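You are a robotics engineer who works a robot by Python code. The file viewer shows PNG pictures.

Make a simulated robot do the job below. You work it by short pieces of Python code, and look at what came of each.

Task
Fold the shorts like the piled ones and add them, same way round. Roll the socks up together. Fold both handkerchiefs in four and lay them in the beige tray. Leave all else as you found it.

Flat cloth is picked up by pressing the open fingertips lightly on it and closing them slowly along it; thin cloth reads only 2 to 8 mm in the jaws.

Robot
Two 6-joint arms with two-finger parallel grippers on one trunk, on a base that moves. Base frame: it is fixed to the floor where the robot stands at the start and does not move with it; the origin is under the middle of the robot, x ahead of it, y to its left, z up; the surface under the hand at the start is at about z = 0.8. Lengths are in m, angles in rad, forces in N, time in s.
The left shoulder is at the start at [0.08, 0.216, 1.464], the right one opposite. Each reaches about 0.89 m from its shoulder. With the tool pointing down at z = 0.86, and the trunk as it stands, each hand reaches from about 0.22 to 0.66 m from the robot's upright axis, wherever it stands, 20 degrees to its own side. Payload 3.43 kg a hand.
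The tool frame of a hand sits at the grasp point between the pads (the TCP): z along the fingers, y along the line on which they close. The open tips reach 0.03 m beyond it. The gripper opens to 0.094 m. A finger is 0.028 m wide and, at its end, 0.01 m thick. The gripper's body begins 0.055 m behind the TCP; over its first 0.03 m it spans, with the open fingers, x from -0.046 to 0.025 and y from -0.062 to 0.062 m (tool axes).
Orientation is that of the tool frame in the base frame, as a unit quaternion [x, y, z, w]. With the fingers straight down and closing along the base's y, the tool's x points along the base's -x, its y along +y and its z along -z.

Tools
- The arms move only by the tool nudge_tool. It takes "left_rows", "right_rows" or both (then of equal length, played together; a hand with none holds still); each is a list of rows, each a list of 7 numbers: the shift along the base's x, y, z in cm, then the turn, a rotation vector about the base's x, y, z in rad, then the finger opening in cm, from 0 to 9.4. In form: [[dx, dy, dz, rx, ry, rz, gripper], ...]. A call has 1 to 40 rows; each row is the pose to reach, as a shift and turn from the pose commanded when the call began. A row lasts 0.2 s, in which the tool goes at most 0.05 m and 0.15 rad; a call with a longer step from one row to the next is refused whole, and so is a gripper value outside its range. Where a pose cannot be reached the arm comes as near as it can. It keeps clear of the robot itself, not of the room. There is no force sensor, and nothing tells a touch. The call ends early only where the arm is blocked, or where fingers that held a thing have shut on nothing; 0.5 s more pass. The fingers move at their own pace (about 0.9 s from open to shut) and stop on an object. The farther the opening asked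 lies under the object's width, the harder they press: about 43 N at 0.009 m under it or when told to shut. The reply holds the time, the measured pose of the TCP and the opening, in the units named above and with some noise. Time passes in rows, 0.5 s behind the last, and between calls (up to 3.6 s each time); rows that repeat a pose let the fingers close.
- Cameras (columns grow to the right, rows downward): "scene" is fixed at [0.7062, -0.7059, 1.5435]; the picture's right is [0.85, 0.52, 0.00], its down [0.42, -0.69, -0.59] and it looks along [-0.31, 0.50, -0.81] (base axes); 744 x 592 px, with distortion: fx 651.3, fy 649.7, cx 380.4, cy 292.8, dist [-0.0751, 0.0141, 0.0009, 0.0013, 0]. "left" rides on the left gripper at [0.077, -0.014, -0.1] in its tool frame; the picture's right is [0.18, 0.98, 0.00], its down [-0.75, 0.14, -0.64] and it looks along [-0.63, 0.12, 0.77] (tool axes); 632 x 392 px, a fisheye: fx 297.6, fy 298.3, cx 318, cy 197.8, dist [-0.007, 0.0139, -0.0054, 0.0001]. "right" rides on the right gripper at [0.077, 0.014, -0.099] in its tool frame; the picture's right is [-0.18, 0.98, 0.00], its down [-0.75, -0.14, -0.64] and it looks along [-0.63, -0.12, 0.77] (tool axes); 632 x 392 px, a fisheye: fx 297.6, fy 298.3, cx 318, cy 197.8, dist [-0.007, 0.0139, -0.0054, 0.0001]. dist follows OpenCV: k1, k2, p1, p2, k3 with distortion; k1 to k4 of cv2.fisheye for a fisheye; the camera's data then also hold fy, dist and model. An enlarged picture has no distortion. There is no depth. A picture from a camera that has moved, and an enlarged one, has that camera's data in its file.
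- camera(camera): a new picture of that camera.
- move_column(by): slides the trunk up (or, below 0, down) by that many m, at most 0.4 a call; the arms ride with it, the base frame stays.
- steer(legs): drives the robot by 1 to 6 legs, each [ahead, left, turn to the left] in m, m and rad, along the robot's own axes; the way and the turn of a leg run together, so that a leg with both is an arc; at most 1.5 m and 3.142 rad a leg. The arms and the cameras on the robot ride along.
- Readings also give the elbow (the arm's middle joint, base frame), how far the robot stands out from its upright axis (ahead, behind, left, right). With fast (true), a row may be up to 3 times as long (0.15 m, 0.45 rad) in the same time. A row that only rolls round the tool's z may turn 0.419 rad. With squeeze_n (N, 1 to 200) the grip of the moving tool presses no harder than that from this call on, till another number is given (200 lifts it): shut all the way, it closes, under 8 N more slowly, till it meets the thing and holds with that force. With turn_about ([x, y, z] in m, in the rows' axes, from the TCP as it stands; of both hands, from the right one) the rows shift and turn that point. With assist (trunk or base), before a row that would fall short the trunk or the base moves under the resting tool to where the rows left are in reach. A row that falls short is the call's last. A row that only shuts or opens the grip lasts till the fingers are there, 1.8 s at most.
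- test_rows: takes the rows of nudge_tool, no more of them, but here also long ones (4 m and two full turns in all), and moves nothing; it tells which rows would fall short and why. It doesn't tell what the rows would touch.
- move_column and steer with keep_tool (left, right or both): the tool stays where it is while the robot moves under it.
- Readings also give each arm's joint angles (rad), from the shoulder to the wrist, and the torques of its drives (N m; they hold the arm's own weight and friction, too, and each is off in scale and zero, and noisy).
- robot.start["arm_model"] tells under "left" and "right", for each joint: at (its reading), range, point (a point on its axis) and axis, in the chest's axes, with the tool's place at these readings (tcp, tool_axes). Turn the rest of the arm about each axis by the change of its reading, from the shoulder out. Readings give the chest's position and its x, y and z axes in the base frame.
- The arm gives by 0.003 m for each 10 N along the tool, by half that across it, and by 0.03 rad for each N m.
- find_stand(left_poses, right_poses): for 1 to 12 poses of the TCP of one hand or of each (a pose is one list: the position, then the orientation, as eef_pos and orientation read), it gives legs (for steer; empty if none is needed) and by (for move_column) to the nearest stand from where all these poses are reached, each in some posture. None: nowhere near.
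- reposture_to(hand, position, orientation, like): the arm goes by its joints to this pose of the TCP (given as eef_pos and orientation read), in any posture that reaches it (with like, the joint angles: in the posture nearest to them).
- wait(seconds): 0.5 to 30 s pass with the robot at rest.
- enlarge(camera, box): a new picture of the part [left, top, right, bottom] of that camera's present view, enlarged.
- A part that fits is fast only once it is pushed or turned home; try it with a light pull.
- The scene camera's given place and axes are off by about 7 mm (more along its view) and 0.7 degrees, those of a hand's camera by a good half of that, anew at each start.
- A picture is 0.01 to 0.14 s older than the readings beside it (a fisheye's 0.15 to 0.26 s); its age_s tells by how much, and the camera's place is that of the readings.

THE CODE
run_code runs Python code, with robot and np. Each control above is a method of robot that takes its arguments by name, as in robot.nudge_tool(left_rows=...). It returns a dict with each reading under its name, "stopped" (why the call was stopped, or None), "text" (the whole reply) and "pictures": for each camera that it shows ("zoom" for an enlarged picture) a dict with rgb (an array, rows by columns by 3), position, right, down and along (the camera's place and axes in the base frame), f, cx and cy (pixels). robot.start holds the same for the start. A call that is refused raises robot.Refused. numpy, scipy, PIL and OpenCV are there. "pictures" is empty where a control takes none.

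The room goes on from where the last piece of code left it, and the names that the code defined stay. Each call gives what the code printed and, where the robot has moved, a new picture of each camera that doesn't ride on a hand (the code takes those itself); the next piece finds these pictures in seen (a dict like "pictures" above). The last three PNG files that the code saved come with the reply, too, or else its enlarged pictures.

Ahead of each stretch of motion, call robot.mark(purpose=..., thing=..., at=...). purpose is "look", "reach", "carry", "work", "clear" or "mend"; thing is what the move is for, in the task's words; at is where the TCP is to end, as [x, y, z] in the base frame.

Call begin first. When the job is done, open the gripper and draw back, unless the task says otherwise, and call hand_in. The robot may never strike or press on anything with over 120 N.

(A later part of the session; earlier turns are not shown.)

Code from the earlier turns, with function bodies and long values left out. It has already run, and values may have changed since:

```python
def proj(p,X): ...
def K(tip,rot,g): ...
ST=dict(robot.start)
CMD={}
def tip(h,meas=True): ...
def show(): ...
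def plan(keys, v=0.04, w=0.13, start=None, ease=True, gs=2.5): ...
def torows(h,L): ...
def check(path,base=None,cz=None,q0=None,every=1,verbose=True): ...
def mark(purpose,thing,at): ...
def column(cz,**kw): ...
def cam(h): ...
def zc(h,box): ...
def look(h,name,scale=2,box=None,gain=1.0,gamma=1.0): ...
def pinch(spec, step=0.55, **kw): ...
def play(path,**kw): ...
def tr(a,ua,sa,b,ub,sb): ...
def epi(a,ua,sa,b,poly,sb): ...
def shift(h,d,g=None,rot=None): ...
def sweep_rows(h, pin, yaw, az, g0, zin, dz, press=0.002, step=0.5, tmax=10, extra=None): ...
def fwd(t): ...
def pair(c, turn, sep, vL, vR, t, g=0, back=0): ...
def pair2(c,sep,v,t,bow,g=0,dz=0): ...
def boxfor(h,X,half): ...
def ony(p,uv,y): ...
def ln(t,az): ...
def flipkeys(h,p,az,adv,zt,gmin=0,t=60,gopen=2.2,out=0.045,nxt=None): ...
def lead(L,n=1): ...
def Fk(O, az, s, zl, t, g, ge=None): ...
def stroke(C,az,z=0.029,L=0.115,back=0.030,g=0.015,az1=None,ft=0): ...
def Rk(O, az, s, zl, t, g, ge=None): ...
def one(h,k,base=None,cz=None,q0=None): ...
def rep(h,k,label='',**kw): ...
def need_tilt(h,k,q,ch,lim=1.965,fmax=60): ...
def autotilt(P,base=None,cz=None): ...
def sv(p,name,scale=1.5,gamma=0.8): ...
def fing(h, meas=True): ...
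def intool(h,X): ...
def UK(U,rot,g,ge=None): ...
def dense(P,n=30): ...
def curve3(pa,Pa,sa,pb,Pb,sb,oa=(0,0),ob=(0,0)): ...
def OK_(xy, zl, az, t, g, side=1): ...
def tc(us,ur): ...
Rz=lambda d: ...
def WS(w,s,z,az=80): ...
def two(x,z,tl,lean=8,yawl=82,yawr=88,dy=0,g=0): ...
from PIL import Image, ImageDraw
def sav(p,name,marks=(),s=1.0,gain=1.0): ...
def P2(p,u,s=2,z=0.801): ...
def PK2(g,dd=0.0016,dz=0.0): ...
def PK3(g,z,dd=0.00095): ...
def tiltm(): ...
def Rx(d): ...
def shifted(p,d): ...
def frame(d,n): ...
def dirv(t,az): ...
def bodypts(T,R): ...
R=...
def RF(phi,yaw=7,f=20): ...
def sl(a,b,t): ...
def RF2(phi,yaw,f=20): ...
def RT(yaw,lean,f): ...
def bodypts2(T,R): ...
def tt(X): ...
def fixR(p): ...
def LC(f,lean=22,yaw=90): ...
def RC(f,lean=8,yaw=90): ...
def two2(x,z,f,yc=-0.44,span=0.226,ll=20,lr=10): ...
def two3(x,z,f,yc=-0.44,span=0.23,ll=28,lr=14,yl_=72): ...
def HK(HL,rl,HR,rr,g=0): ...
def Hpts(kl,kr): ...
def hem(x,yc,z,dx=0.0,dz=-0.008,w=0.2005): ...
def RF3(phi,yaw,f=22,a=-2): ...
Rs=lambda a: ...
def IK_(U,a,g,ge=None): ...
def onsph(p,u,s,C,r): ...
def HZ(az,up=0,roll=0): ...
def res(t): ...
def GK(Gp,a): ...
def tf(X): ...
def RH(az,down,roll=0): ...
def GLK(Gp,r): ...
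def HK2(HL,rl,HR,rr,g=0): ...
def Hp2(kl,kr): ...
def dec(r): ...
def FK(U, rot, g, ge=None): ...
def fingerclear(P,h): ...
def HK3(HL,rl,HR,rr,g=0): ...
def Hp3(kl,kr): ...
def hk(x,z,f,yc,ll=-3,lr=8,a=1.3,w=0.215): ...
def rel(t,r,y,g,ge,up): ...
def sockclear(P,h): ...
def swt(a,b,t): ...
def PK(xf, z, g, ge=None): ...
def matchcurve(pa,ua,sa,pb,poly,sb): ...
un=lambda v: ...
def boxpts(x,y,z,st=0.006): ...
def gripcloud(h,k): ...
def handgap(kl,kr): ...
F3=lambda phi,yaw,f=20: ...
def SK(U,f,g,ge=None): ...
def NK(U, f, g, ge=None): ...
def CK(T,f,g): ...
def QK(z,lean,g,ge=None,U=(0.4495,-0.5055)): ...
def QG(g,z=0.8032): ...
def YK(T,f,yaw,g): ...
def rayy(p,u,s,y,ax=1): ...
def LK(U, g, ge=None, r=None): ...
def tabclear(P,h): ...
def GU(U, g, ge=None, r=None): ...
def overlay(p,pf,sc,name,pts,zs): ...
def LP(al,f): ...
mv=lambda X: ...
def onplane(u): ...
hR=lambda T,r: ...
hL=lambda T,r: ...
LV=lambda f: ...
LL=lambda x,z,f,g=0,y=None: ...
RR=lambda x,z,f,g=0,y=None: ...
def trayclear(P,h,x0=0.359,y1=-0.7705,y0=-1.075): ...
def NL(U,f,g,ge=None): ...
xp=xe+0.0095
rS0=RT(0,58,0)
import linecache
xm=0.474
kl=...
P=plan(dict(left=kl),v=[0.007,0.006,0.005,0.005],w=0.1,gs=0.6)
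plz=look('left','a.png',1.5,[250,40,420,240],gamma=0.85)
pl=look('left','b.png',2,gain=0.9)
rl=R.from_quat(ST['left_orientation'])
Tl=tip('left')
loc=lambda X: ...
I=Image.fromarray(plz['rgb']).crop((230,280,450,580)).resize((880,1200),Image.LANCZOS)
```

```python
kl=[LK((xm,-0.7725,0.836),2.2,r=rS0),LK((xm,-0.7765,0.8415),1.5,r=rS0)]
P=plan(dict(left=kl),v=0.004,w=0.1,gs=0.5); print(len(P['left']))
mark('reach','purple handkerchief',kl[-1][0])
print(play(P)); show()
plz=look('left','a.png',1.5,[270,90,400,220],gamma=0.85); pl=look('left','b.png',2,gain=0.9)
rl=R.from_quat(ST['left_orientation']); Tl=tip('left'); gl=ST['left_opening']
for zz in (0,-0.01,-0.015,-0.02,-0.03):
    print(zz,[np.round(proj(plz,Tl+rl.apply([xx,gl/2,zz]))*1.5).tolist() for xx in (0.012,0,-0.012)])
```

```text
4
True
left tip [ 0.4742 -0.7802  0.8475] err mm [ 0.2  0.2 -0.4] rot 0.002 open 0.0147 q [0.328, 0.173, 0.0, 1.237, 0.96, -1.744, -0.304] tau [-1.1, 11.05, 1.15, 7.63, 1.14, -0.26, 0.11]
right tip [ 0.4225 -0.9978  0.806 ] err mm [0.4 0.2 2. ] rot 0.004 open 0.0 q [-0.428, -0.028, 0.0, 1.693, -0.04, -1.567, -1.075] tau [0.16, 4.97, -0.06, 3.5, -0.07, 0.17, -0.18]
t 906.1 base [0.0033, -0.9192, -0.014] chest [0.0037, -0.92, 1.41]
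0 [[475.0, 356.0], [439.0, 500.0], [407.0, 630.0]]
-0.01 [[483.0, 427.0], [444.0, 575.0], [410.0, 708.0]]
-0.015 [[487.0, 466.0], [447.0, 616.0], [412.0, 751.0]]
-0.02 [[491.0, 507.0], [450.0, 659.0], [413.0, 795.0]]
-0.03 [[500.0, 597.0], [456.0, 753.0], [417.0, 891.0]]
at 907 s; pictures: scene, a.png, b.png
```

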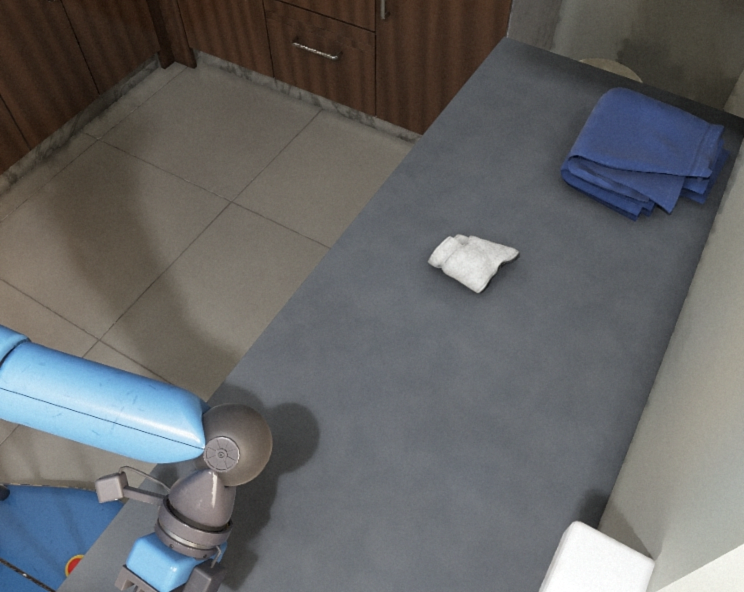

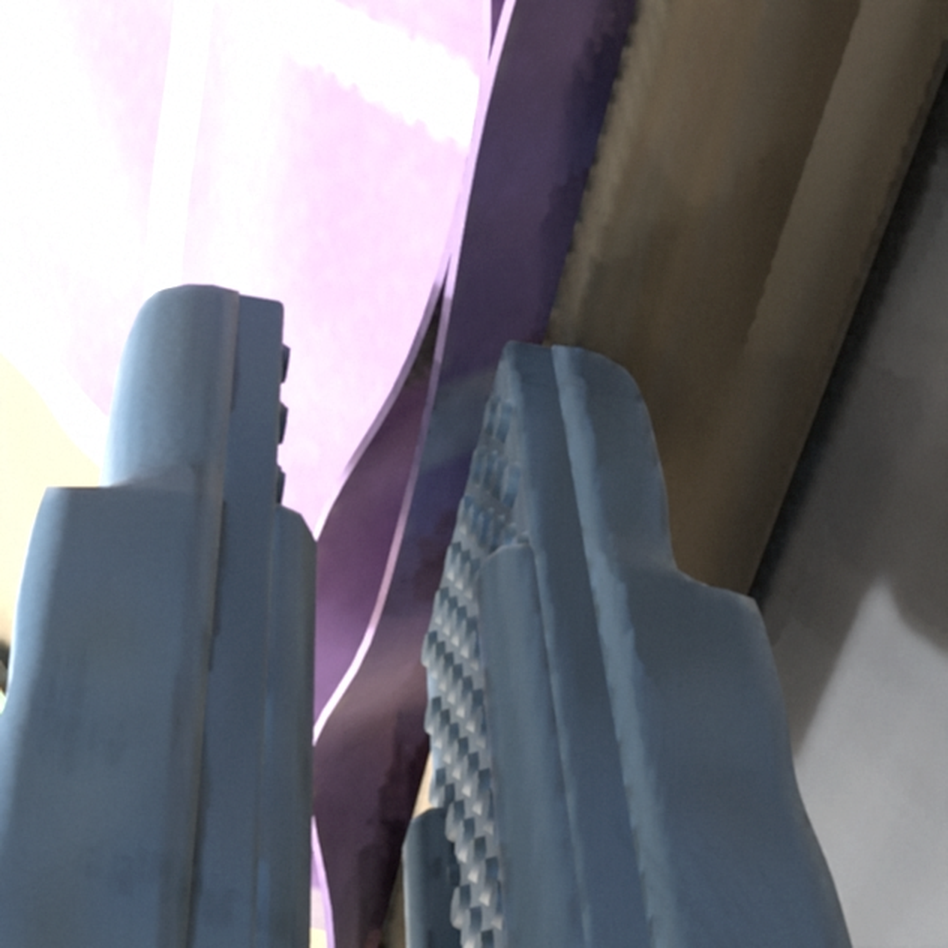

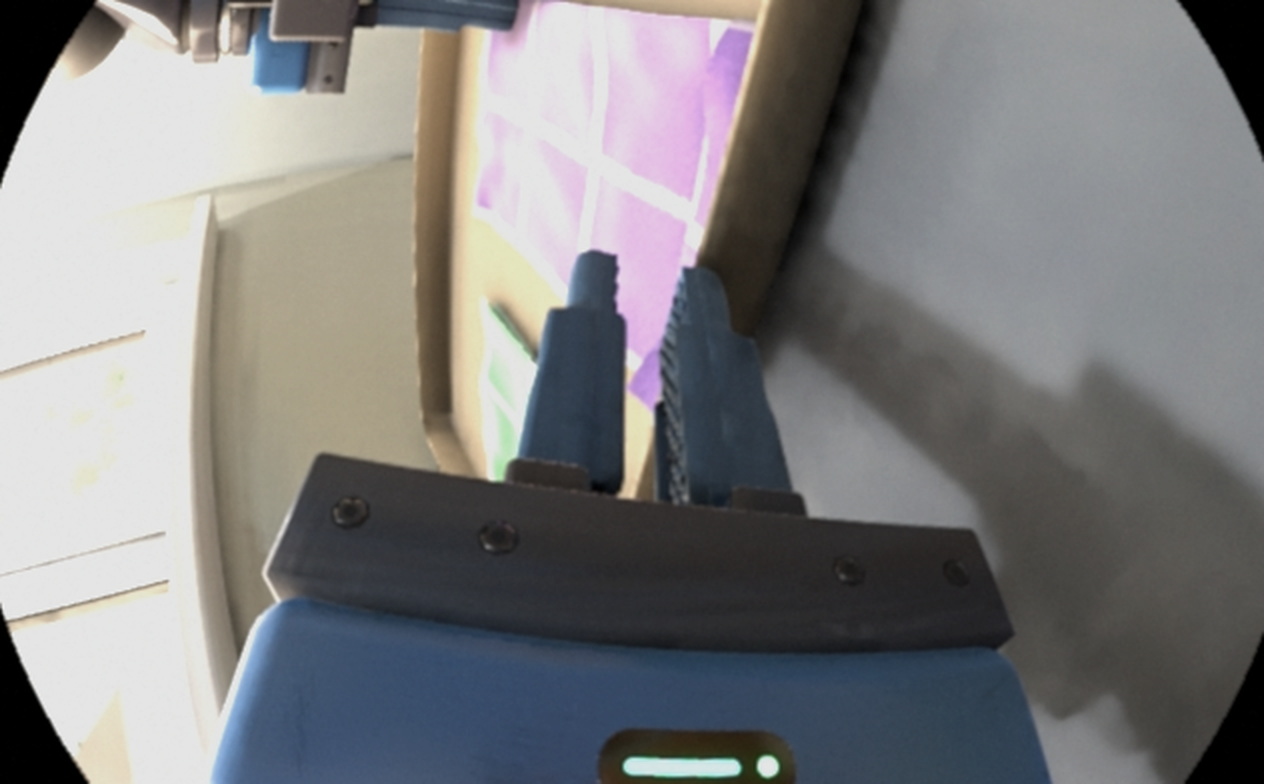

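```python
plz=look('left','a.png',1.5,[200,0,420,220],gain=0.85,gamma=1.3); pl=look('left','b.png',2,gain=0.9); pr=fixR(look('right','c.png',2))
```

```text
at 907 s; pictures: a.png, b.png, c.png
```

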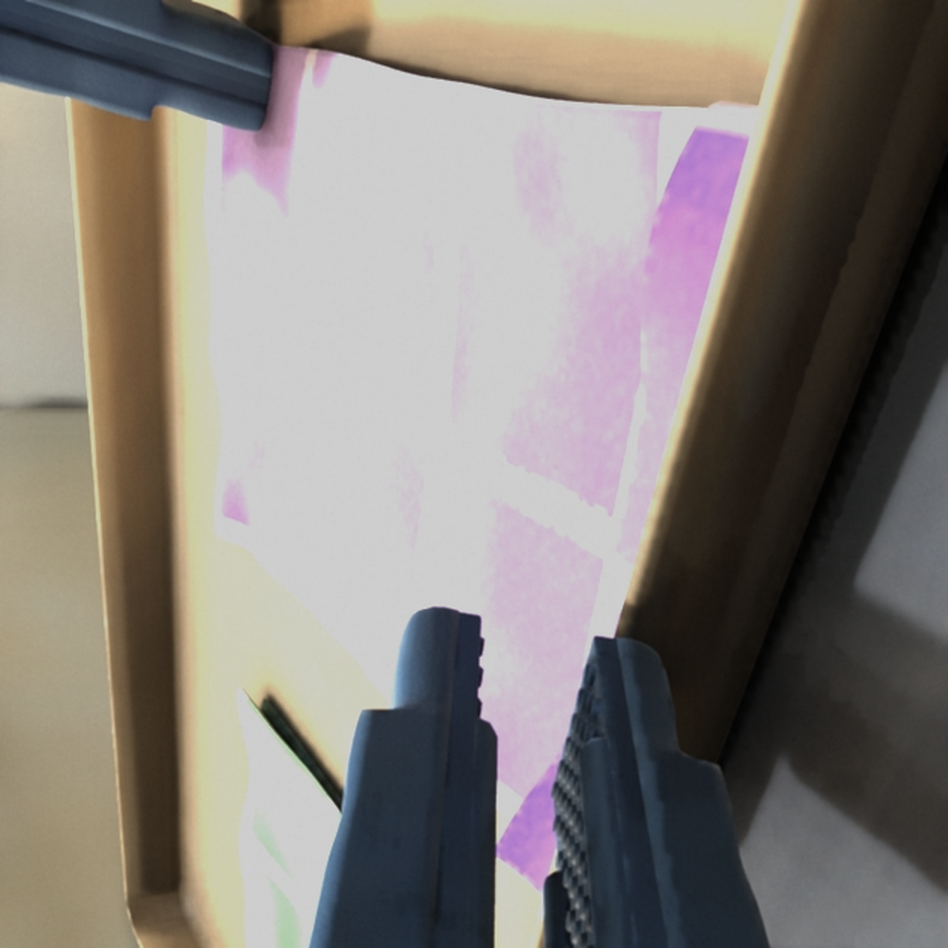

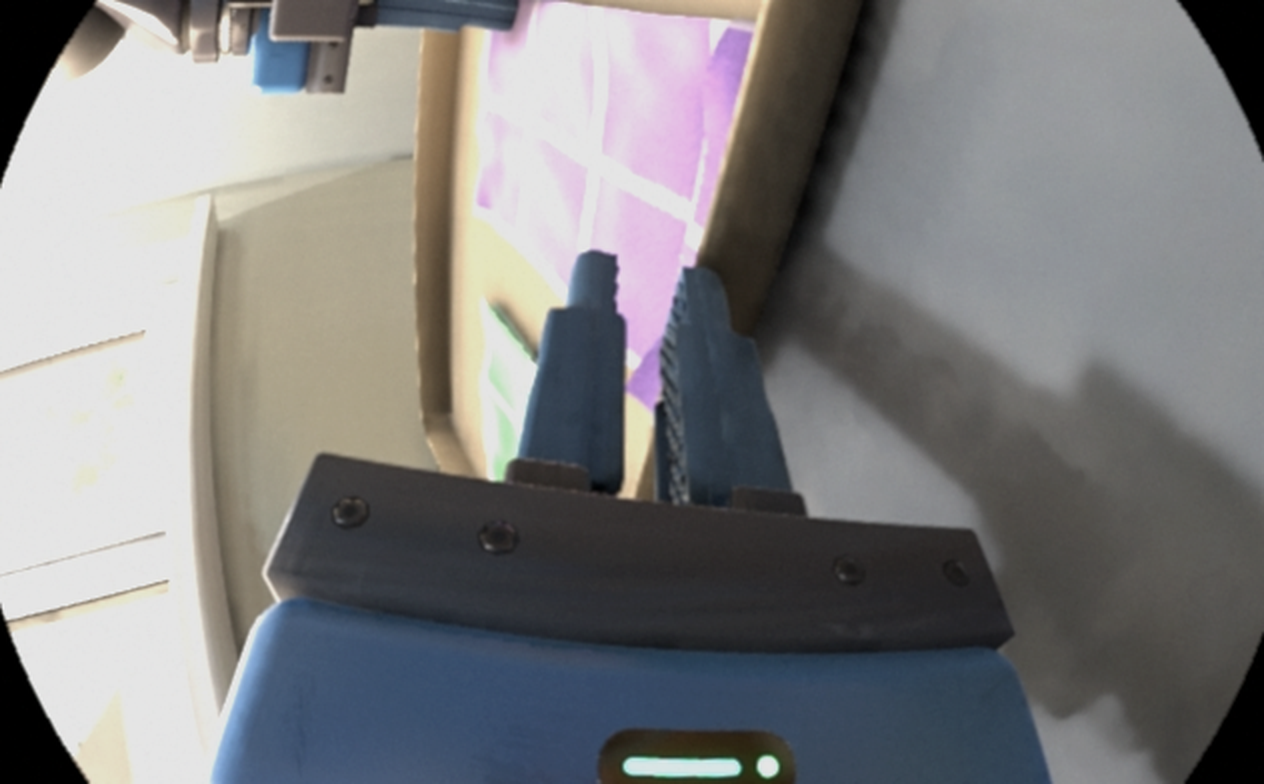

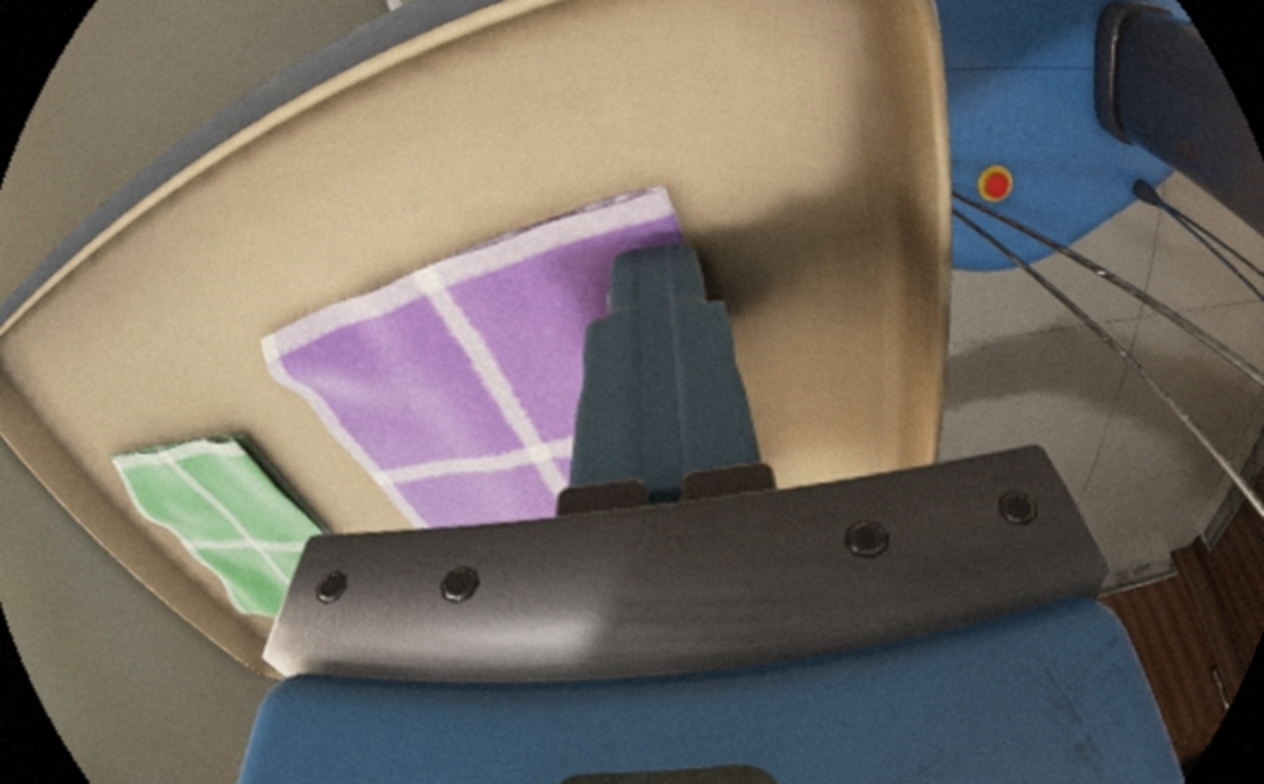

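```python
kl=[K((0.474,-0.790,0.868),RT(0,44,0),2.6),K((0.474,-0.825,0.890),RT(0,16,0),4.6)]
P=plan(dict(left=kl),v=0.02,w=0.13,gs=0.8); print(len(P['left'])); q=check(P,every=3)
print(min(handgap(k,CMD['right']) for k in P['left']))
mark('mend','purple handkerchief',kl[-1][0])
print(play(P)); show()
pl0=pl
plz=look('left','a.png',1.5,[220,0,440,220],gain=0.9,gamma=1.2); pl=look('left','b.png',2,gain=0.9)
```

```text
7
 0 | l [ 0.30  0.15  1.33  0.91 -1.74 -0.24] e0.000 wall0.289 sill0.24 tab0.058 | gap 0.166
 3 | l [ 0.10  0.09  1.66  0.60 -1.77  0.03] e0.000 wall0.289 sill0.24 tab0.119 | gap 0.133
 6 | l [-0.13  0.11  1.77  0.29 -1.83  0.22] e0.000 wall0.289 sill0.23 tab0.154 | gap 0.099
0.08761053555447922
True
left tip [ 0.4744 -0.825   0.8898] err mm [ 0.4 -0.  -0.2] rot 0.006 open 0.0468 q [-0.126, 0.112, 0.0, 1.77, 0.283, -1.833, 0.22] tau [-0.76, 10.27, 1.28, 8.39, 0.46, 0.13, 0.09]
right tip [ 0.4225 -0.998   0.806 ] err mm [0.4 0.  2. ] rot 0.001 open 0.0 q [-0.428, -0.028, 0.0, 1.693, -0.04, -1.567, -1.075] tau [0.24, 5.03, -0.29, 3.44, -0.05, 0.13, -0.14]
t 909.2 base [0.0033, -0.9191, -0.014] chest [0.0037, -0.9201, 1.41]
at 909 s; pictures: scene, a.png, b.png
```

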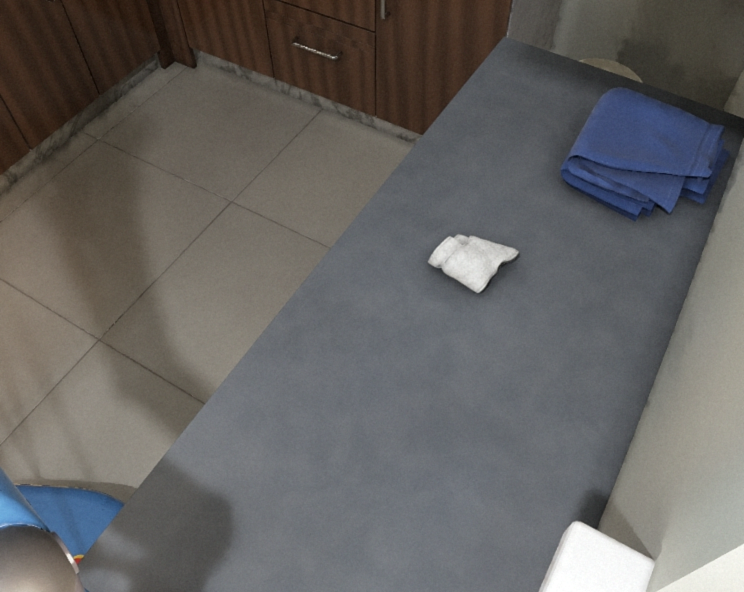

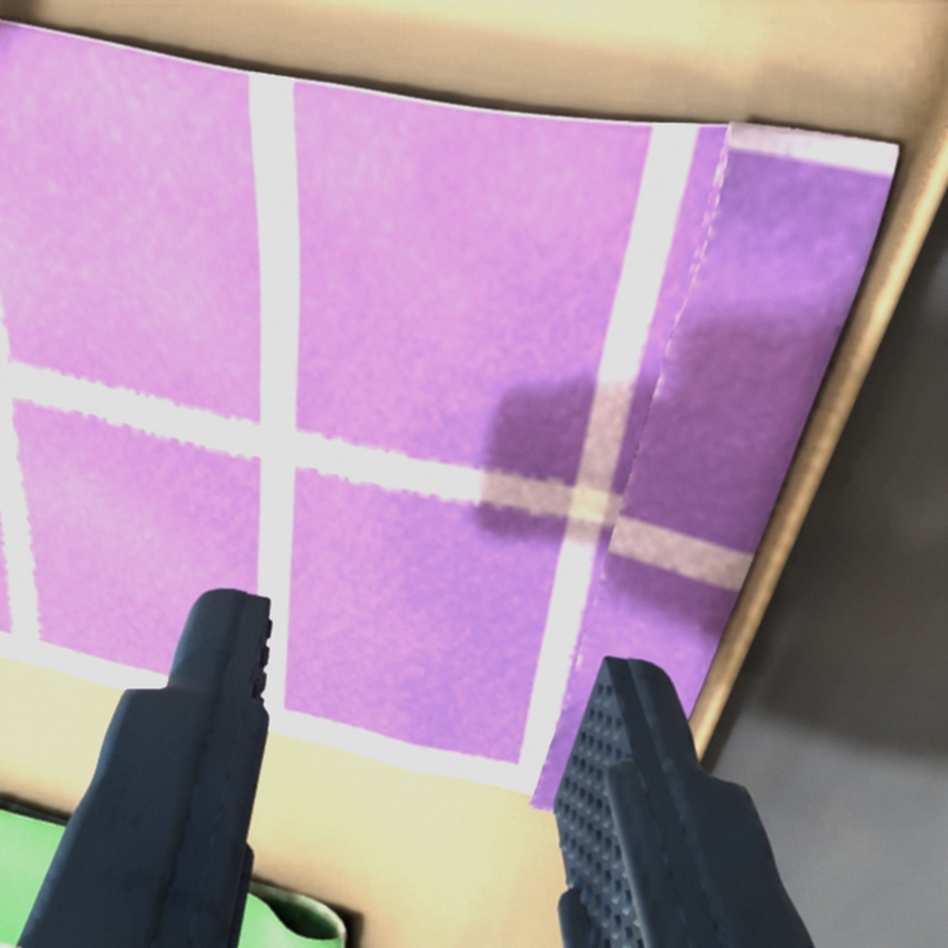

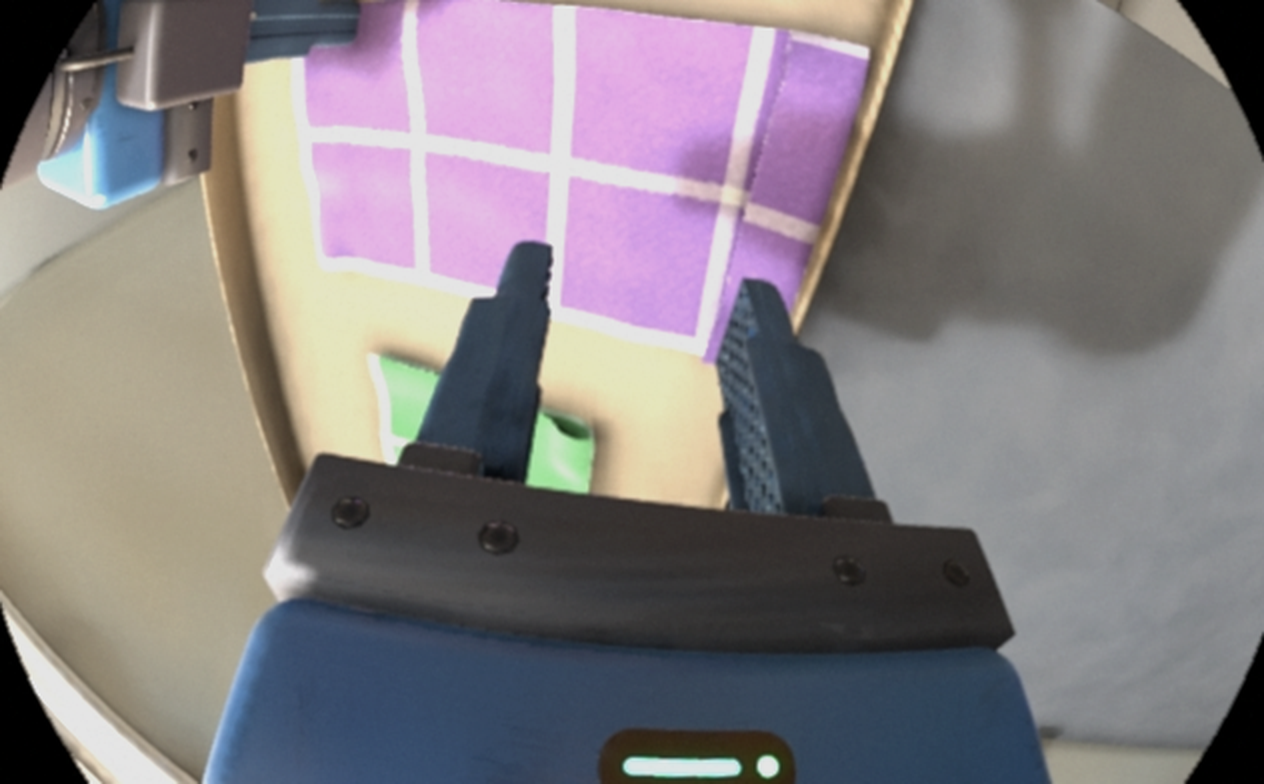

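```python
print(pl['position'])
for nm,u in dict(flap_near=(731,124),fold_near=(899,146),flap_mid=(615,530),fold_mid=(748,572),flap_far=(530,806),stripe_near=(677,125),stripe_mid=(592,508),c_near=(272,75),c_mid=(278,445),c_far=(272,718)).items():
    print(nm,[np.round(P2(plz,u,1.5,z),4).tolist() for z in (0.806,0.812,0.82)])
print('flap near corner',tr(pl0,(726,27),2,plz,(731,124),1.5))
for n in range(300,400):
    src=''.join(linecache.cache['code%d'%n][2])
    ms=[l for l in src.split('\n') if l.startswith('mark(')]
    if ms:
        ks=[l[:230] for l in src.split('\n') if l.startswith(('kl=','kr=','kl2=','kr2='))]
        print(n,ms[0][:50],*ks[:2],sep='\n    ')
```

```text
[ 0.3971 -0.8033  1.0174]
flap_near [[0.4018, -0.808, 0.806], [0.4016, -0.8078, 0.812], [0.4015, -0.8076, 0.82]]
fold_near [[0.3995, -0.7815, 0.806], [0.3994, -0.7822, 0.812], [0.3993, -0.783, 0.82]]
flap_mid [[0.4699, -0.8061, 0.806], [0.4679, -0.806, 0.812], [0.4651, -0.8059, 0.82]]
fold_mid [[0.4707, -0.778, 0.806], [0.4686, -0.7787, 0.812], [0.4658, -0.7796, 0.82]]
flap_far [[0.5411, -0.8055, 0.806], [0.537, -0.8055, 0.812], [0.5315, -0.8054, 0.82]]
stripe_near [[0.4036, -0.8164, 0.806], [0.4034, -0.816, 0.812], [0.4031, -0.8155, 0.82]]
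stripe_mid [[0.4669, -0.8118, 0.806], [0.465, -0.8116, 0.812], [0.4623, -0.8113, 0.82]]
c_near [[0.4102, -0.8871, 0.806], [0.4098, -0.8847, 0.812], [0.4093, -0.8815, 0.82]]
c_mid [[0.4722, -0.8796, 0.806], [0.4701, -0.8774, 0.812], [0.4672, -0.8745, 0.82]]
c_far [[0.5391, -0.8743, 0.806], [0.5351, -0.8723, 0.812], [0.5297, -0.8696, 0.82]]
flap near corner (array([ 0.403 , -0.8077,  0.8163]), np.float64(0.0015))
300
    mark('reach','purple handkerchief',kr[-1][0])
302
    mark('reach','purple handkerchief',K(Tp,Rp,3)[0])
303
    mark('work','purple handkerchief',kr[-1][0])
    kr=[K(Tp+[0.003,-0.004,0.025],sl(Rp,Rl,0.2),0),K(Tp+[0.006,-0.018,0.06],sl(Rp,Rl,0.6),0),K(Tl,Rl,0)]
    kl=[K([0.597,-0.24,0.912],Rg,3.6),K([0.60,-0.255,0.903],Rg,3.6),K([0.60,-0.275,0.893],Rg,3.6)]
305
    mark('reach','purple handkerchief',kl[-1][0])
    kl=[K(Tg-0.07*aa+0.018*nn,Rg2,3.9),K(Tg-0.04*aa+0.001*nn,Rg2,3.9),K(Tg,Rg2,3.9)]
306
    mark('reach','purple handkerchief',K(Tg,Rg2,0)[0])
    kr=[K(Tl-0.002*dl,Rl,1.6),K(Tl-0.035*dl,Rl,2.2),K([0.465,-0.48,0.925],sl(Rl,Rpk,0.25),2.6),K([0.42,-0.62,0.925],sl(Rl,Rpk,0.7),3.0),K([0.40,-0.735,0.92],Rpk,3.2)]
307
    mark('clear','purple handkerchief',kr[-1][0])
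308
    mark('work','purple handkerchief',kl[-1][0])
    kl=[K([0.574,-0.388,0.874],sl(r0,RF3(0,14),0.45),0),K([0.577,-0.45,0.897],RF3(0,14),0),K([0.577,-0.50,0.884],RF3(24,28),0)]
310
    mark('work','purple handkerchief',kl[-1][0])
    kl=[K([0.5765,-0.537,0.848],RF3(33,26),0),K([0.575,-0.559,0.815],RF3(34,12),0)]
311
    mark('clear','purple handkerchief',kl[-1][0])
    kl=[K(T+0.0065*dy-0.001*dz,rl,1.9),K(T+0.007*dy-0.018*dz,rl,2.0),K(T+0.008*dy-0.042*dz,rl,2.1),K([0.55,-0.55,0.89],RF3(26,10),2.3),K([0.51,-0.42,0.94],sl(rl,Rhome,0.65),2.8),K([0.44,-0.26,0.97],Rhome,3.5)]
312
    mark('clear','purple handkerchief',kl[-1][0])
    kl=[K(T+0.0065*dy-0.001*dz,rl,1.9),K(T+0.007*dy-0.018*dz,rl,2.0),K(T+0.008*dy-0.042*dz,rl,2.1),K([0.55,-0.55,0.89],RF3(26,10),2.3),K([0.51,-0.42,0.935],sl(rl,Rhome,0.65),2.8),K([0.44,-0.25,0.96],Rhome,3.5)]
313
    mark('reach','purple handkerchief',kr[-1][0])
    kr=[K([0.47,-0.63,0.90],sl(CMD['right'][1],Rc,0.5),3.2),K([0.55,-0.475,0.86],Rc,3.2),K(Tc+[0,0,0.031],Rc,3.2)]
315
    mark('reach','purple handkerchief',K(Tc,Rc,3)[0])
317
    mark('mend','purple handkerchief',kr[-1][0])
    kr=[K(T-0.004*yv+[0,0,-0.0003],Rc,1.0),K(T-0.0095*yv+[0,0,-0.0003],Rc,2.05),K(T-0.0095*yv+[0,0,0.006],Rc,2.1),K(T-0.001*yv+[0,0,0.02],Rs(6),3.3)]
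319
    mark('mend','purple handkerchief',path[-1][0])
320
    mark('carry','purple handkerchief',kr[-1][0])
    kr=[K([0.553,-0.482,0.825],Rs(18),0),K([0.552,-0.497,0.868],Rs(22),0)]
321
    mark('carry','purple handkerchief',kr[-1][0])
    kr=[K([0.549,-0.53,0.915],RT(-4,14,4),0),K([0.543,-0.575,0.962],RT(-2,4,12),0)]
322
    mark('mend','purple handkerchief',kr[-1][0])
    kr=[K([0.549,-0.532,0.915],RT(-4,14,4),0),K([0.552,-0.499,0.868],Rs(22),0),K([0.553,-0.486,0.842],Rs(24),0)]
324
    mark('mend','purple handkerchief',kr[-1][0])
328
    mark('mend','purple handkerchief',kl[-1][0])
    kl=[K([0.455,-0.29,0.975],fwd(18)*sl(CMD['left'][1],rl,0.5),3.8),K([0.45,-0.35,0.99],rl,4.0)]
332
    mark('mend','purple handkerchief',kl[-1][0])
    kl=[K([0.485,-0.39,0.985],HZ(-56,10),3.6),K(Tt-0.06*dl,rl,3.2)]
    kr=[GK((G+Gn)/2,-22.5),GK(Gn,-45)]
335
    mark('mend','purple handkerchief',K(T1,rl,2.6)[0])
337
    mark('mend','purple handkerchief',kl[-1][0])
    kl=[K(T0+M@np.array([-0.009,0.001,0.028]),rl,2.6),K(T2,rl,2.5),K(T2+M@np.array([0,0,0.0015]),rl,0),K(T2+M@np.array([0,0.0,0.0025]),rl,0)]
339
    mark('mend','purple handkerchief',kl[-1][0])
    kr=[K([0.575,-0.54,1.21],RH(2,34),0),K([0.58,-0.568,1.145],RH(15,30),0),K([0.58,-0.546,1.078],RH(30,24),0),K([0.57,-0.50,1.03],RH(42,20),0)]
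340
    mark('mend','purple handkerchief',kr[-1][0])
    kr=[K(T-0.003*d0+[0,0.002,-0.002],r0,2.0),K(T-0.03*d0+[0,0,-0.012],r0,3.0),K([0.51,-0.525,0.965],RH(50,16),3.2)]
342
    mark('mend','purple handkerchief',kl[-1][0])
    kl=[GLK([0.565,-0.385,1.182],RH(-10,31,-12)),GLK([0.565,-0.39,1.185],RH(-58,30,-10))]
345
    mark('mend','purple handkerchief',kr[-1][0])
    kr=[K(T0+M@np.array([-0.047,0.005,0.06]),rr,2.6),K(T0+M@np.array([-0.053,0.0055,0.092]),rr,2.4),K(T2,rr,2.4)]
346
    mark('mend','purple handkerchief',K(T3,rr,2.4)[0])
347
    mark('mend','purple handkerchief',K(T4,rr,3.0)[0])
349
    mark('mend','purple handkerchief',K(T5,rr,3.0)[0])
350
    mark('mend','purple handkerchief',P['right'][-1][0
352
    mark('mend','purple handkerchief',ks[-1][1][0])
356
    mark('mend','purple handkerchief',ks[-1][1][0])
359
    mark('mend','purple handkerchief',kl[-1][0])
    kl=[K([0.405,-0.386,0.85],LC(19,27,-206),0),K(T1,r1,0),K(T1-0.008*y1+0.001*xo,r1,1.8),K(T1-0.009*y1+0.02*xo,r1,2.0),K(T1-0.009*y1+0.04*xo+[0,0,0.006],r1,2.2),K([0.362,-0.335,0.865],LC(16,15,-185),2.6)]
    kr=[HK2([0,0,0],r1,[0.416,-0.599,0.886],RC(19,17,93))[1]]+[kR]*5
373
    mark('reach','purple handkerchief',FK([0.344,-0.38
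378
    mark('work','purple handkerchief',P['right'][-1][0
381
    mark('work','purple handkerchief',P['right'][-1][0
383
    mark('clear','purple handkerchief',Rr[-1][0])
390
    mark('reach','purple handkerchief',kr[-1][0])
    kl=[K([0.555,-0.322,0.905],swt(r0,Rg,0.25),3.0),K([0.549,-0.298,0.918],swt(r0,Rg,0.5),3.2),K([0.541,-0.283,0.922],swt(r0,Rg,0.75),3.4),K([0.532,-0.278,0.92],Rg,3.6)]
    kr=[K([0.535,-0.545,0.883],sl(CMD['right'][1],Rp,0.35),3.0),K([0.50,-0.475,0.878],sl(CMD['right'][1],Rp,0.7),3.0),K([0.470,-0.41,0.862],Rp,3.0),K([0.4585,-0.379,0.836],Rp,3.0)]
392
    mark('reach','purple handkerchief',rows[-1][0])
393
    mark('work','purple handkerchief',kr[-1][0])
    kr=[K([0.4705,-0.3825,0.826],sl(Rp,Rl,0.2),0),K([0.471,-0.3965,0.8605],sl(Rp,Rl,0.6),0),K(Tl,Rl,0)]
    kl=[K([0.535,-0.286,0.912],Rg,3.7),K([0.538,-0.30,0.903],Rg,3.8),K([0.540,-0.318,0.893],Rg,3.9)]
at 909 s; pictures: none, as the robot has not moved
```

```python
im=(np.clip((pl0['rgb']/255.)**2.2,0,1)*255).astype(np.uint8)
Image.fromarray(im).crop((290,0,400,220)).resize((660,1320),Image.LANCZOS).save('a.png')
plz2=look('left','b.png',1.5,[350,0,460,110],gain=1.0,gamma=1.3)
plz3=look('left','c.png',1.5,[330,70,440,190],gain=1.0,gamma=1.3)
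```

```text
at 909 s; pictures: a.png, b.png, c.png
```

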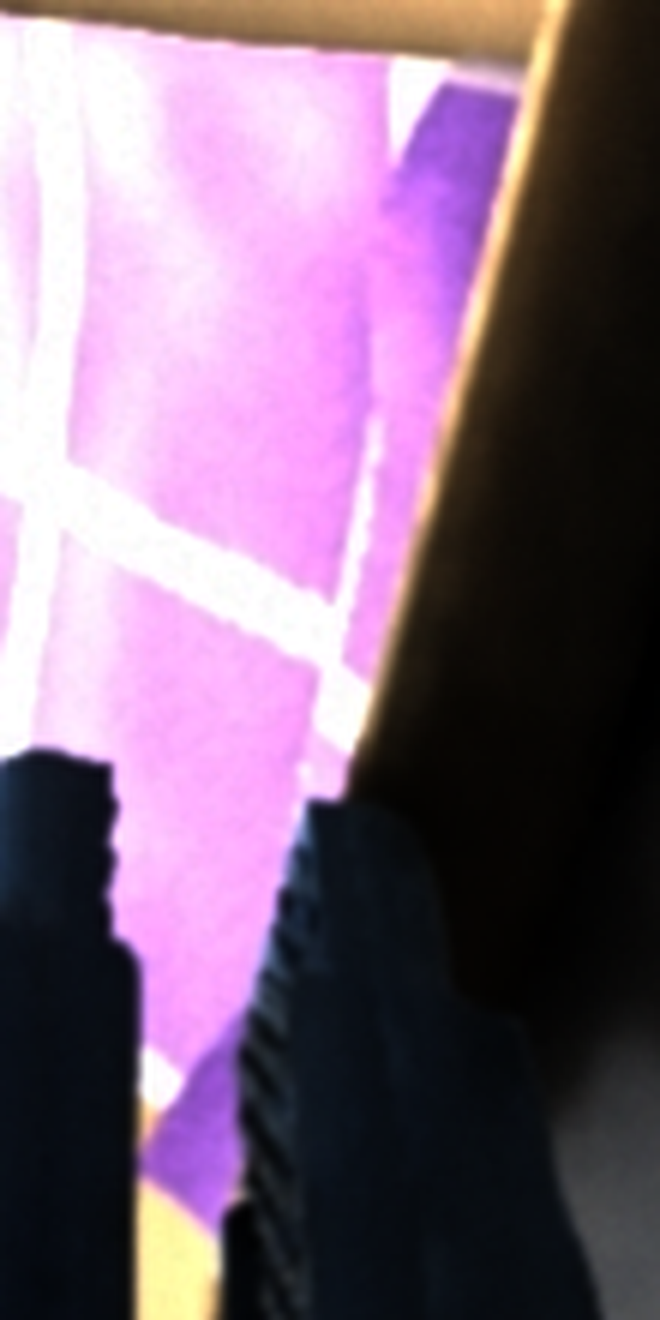

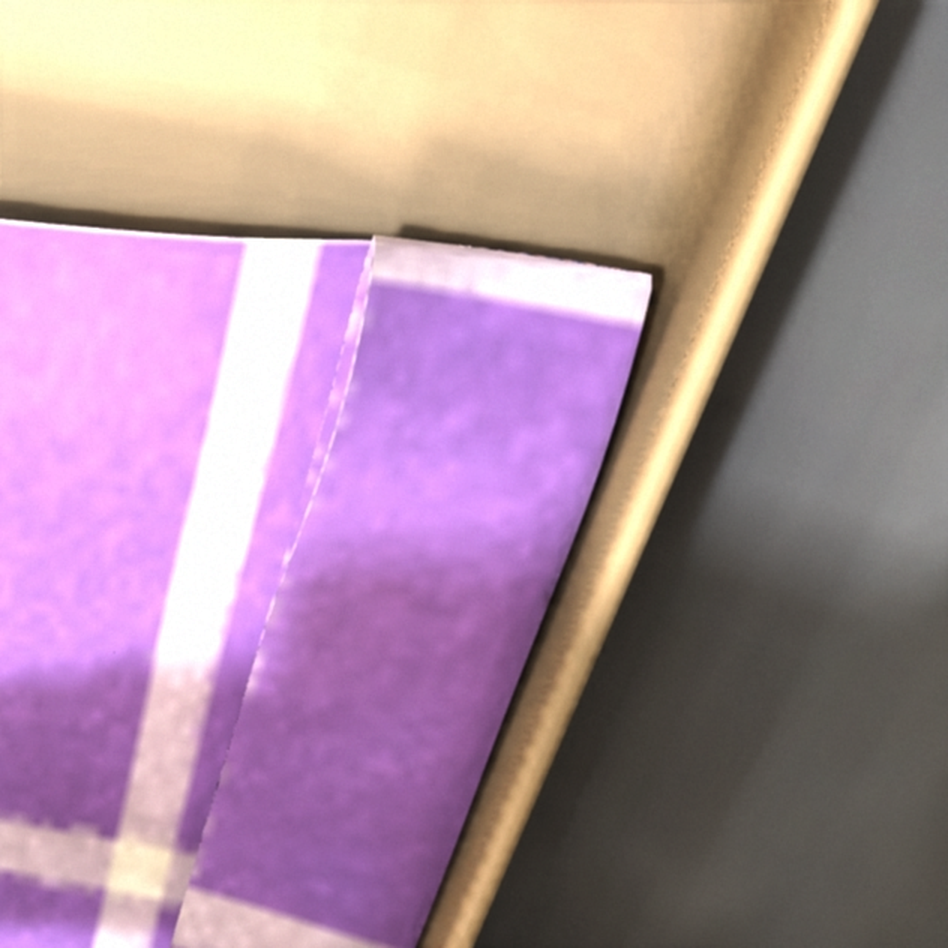

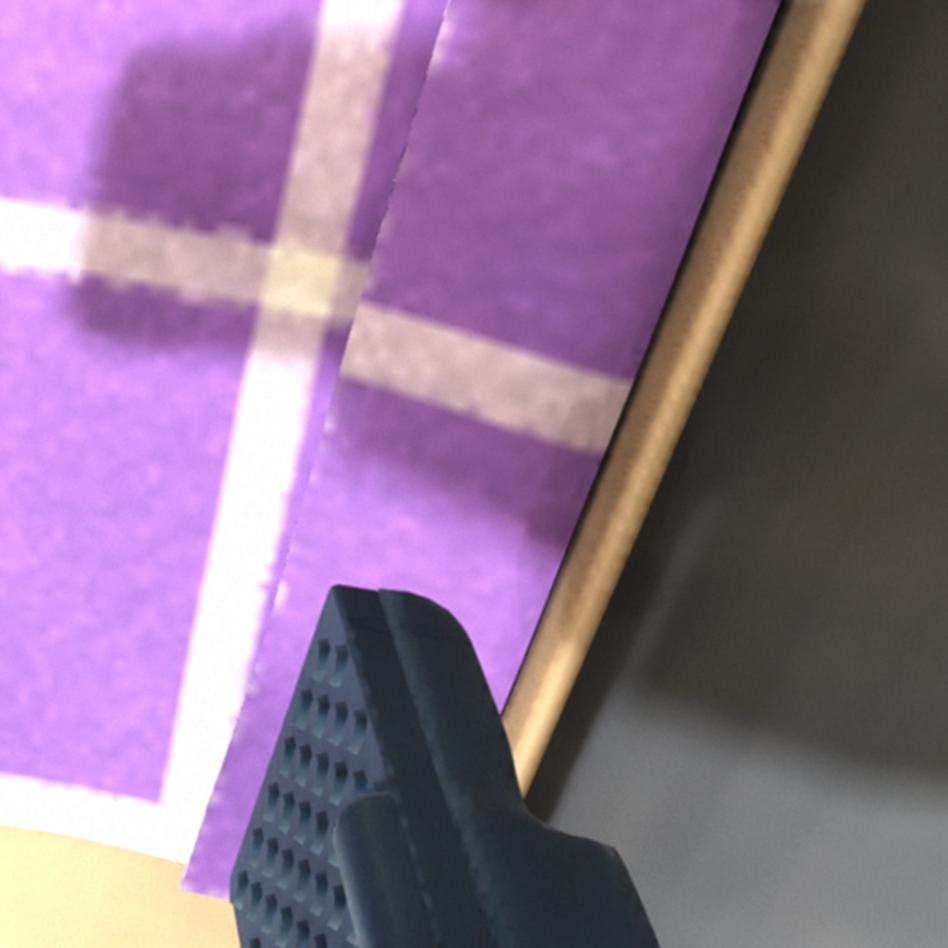

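```python
c0=lambda u: (u[0]/6+290-0.4,u[1]/6-0.4)
print('near',tr(pl0,c0((452,63)),1,plz2,(374,237),1.5))
print('mid',tr(pl0,c0((326,686)),1,plz3,(351,340),1.5))
print('far',tr(pl0,c0((143,1172)),1,plz3,(182,888),1.5))
print('base centre cross',tr(pl0,c0((45,495)),1,plz,(278,445),1.5))
print('base stripe near',tr(pl0,c0((392,60)),1,plz2,(245,242),1.5))
print('base far cross',tr(pl0,c0((165,1080)),1,plz3,(160,830),1.5))
poly=[c0(u) for u in [(452,63),(430,105),(400,165),(388,230),(385,330),(383,420),(365,520),(345,620),(326,686),(310,790)]]
for u in [(365,290),(345,400),(320,480),(290,560),(262,650),(235,750),(205,850)]:
    print(u,matchcurve(plz2,u,1.5,pl0,poly,1)[:2])
for z in (0.81,0.815,0.82,0.825): print('fold',z,P2(plz2,(651,276),1.5,z),P2(plz3,(618,415),1.5,z))
print('rim',P2(plz2,(760,215),1.5,0.833),P2(plz3,(655,440),1.5,0.833))
```

```text
near (array([ 0.4019, -0.8079,  0.8153]), np.float64(0.0005))
mid (array([ 0.4676, -0.8061,  0.8135]), np.float64(0.0005))
far (array([ 0.5294, -0.8054,  0.8232]), np.float64(0.0002))
base centre cross (array([ 0.4729, -0.8797,  0.8055]), np.float64(0.0005))
base stripe near (array([ 0.404 , -0.8197,  0.8125]), np.float64(0.0001))
base far cross (array([ 0.5228, -0.8105,  0.8194]), np.float64(0.0023))
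(365, 290) (array([ 0.4053, -0.8072,  0.8168]), 0.0)
(345, 400) (array([ 0.4138, -0.8059,  0.8201]), 0.0)
(320, 480) (array([ 0.4207, -0.8058,  0.8194]), 0.0001)
(290, 560) (array([ 0.4285, -0.8063,  0.817 ]), 0.0)
(262, 650) (array([ 0.4379, -0.8063,  0.8144]), 0.0001)
(235, 750) (array([ 0.4484, -0.8059,  0.814 ]), 0.0)
(205, 850) (array([ 0.4599, -0.8057,  0.8135]), 0.0001)
fold 0.81 [ 0.3995 -0.7821  0.81  ] [ 0.4693 -0.7788  0.81  ]
fold 0.815 [ 0.3994 -0.7827  0.815 ] [ 0.4675 -0.7793  0.815 ]
fold 0.82 [ 0.3993 -0.7832  0.82  ] [ 0.4658 -0.7799  0.82  ]
fold 0.825 [ 0.3993 -0.7837  0.825 ] [ 0.464  -0.7805  0.825 ]
rim [ 0.3938 -0.7782  0.833 ] [ 0.4625 -0.7777  0.833 ]
at 909 s; pictures: none, as the robot has not moved
```

```python
rQ=RT(0,-48,0); print(rQ.as_matrix())
def QK(U,g,ge=None,r=None):
    r=rQ if r is None else r; ge=g if ge is None else ge
    return K(np.array(U)+r.apply([0,1,0])*ge/200,r,g)
r0=CMD['right'][1]
kr=[K((xp,-0.997,0.826),r0,0.3),K((0.445,-0.975,0.868),sl(r0,rQ,0.35),1.2),K((0.48,-0.92,0.872),sl(r0,rQ,0.75),2.0),QK((0.503,-0.842,0.826),2.4)]
rL=RT(0,30,0)
kl=[K((0.474,-0.815,0.895),RT(0,18,0),4.6),K((0.472,-0.78,0.905),RT(0,23,0),4.8),K((0.470,-0.745,0.908),RT(0,28,0),5.0),K((0.470,-0.725,0.905),rL,5.0)]
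P=plan(dict(left=kl,right=kr),v=[0.012,0.03,0.03,0.025],w=0.135,gs=0.8); print(len(P['left'])); q=check(P,every=2)
print([round(handgap(a,b),3) for a,b in zip(P['left'],P['right'])])
print([round(float(gripcloud('right',k)[:,2].min()),3) for k in P['right']])
print(trayclear(P,'right'))
print(robot.test_rows(left_rows=torows('left',P['left']),right_rows=torows('right',P['right']))['text'])
ks=[QK((0.47,-0.792,0.816),2.2),K((0.478,-0.87,0.90),RT(0,-35,0),0),K((0.48,-1.008,0.815),RT(0,-42,0),0)]
P3=plan(dict(right=ks),v=0.04,start=dict(right=kr[-1])); check(P3,every=2,q0=q)
```

```text
[[-1.      0.      0.    ]
 [ 0.      0.6691  0.7431]
 [ 0.      0.7431 -0.6691]]
17
 0 | l [-0.12  0.11  1.77  0.30 -1.83  0.22] e0.000 wall0.289 sill0.23 tab0.155 | r [-0.42 -0.03  1.71 -0.04 -1.58 -1.08] e0.000 wall0.338 sill0.30 tab0.084 | gap 0.103
 2 | l [-0.07  0.11  1.78  0.34 -1.85  0.18] e0.000 wall0.289 sill0.23 tab0.157 | r [-0.40 -0.01  1.76 -0.00 -1.67 -1.03] e0.000 wall0.334 sill0.29 tab0.107 | gap 0.115
 4 | l [-0.01  0.10  1.79  0.38 -1.87  0.14] e0.000 wall0.290 sill0.23 tab0.160 | r [-0.33  0.05  1.75  0.13 -1.77 -0.87] e0.000 wall0.317 sill0.27 tab0.129 | gap 0.132
 6 | l [ 0.05  0.10  1.80  0.42 -1.89  0.10] e0.000 wall0.291 sill0.23 tab0.161 | r [-0.27  0.11  1.70  0.27 -1.81 -0.68] e0.000 wall0.301 sill0.25 tab0.135 | gap 0.151
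 8 | l [ 0.11  0.10  1.79  0.46 -1.90  0.06] e0.000 wall0.292 sill0.24 tab0.160 | r [-0.23  0.16  1.62  0.41 -1.79 -0.49] e0.000 wall0.290 sill0.23 tab0.128 | gap 0.150
10 | l [ 0.16  0.11  1.78  0.49 -1.92  0.02] e0.000 wall0.293 sill0.24 tab0.158 | r [-0.20  0.19  1.53  0.54 -1.73 -0.30] e0.000 wall0.275 sill0.22 tab0.117 | gap 0.141
12 | l [ 0.20  0.11  1.77  0.52 -1.93 -0.02] e0.000 wall0.293 sill0.24 tab0.156 | r [-0.20  0.21  1.46  0.66 -1.62 -0.12] e0.000 wall0.268 sill0.21 tab0.105 | gap 0.126
14 | l [ 0.24  0.12  1.75  0.54 -1.94 -0.05] e0.000 wall0.293 sill0.24 tab0.154 | r [-0.25  0.23  1.32  0.76 -1.45  0.02] e0.000 wall0.264 sill0.21 tab0.079 | gap 0.106
16 | l [ 0.26  0.12  1.73  0.55 -1.94 -0.07] e0.000 wall0.293 sill0.24 tab0.151 | r [-0.31  0.27  1.17  0.84 -1.27  0.10] e0.000 wall0.260 sill0.22 tab0.051 | gap 0.093
[0.09, 0.095, 0.104, 0.112, 0.116, 0.122, 0.13, 0.137, 0.14, 0.139, 0.136, 0.131, 0.124, 0.115, 0.105, 0.094, 0.087]
[0.809, 0.82, 0.831, 0.842, 0.852, 0.859, 0.862, 0.862, 0.861, 0.861, 0.86, 0.859, 0.857, 0.85, 0.839, 0.826, 0.818]
[6.0, 17.2, 27.8, 39.3, 48.8, 55.9, 59.0, 58.8, 58.3, 57.6, 56.7, 55.6, 53.8, 47.1, 36.0, 22.6, 14.8]
every row is in reach
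 0 | r [-0.37  0.25  1.17  0.84 -1.21  0.13] e0.000 wall0.276 sill0.23 tab0.043 | gap 0.078
 2 | r [-0.43  0.22  1.30  0.73 -1.24  0.27] e0.000 wall0.291 sill0.24 tab0.064 | gap 0.060
 4 | r [-0.34  0.18  1.60  0.58 -1.56  0.38] e0.000 wall0.285 sill0.23 tab0.137 | gap 0.100
 6 | r [-0.17  0.13  1.61  0.65 -1.61  0.23] e0.000 wall0.284 sill0.23 tab0.121 | gap 0.162
 8 | r [ 0.01  0.13  1.43  0.72 -1.58 -0.02] e0.000 wall0.283 sill0.24 tab0.066 | gap 0.236
 9 | r [ 0.06  0.14  1.33  0.73 -1.55 -0.12] e0.000 wall0.283 sill0.24 tab0.041 | gap 0.260
at 909 s; pictures: scene
```

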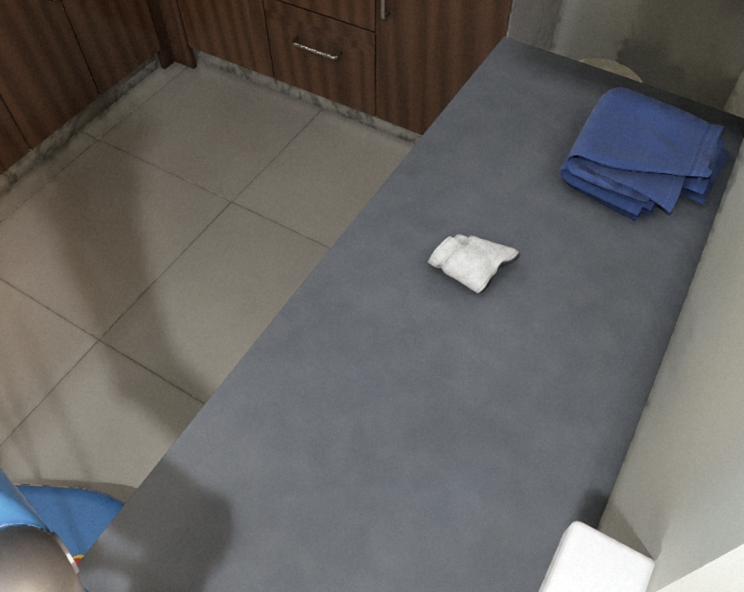

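```python
prE=fixR(cam('right'))
END={n:P2(prE,u,2,z) for n,u,z in (('near',(665,187),0.809),('mid',(423,269),0.807),('far',(262,341),0.807))}
print(END); print('left cam far',P2(pl,(322,268),2,0.807),'mid',P2(pl,(302,135),2,0.807))
mark('reach','purple handkerchief',kr[-1][0])
print(play(P)); show()
pr=fixR(look('right','b.png',2)); prz=fixR(look('right','a.png',1.5,[200,20,420,240])); pl=look('left','c.png',2,gain=0.9)
```

```text
{'near': array([ 0.4122, -1.0292,  0.809 ]), 'mid': array([ 0.4793, -1.0227,  0.807 ]), 'far': array([ 0.5522, -1.0156,  0.807 ])}
left cam far [ 0.5526 -1.0087  0.807 ] mid [ 0.48   -1.0158  0.807 ]
True
left tip [ 0.4708 -0.7254  0.9047] err mm [ 0.8 -0.4 -0.3] rot 0.007 open 0.0498 q [0.264, 0.122, 0.0, 1.735, 0.541, -1.944, -0.072] tau [-0.77, 11.06, 1.14, 8.48, 0.62, -0.1, 0.18]
right tip [ 0.5027 -0.8342  0.8343] err mm [-0.3 -0.2 -0.6] rot 0.002 open 0.0229 q [-0.311, 0.269, 0.0, 1.169, 0.843, -1.265, 0.099] tau [0.11, 10.92, -0.2, 4.91, 0.88, 0.21, -0.19]
t 913.2 base [0.0033, -0.9192, -0.014] chest [0.0041, -0.9204, 1.4099]
at 913 s; pictures: scene, b.png, a.png, c.png
```

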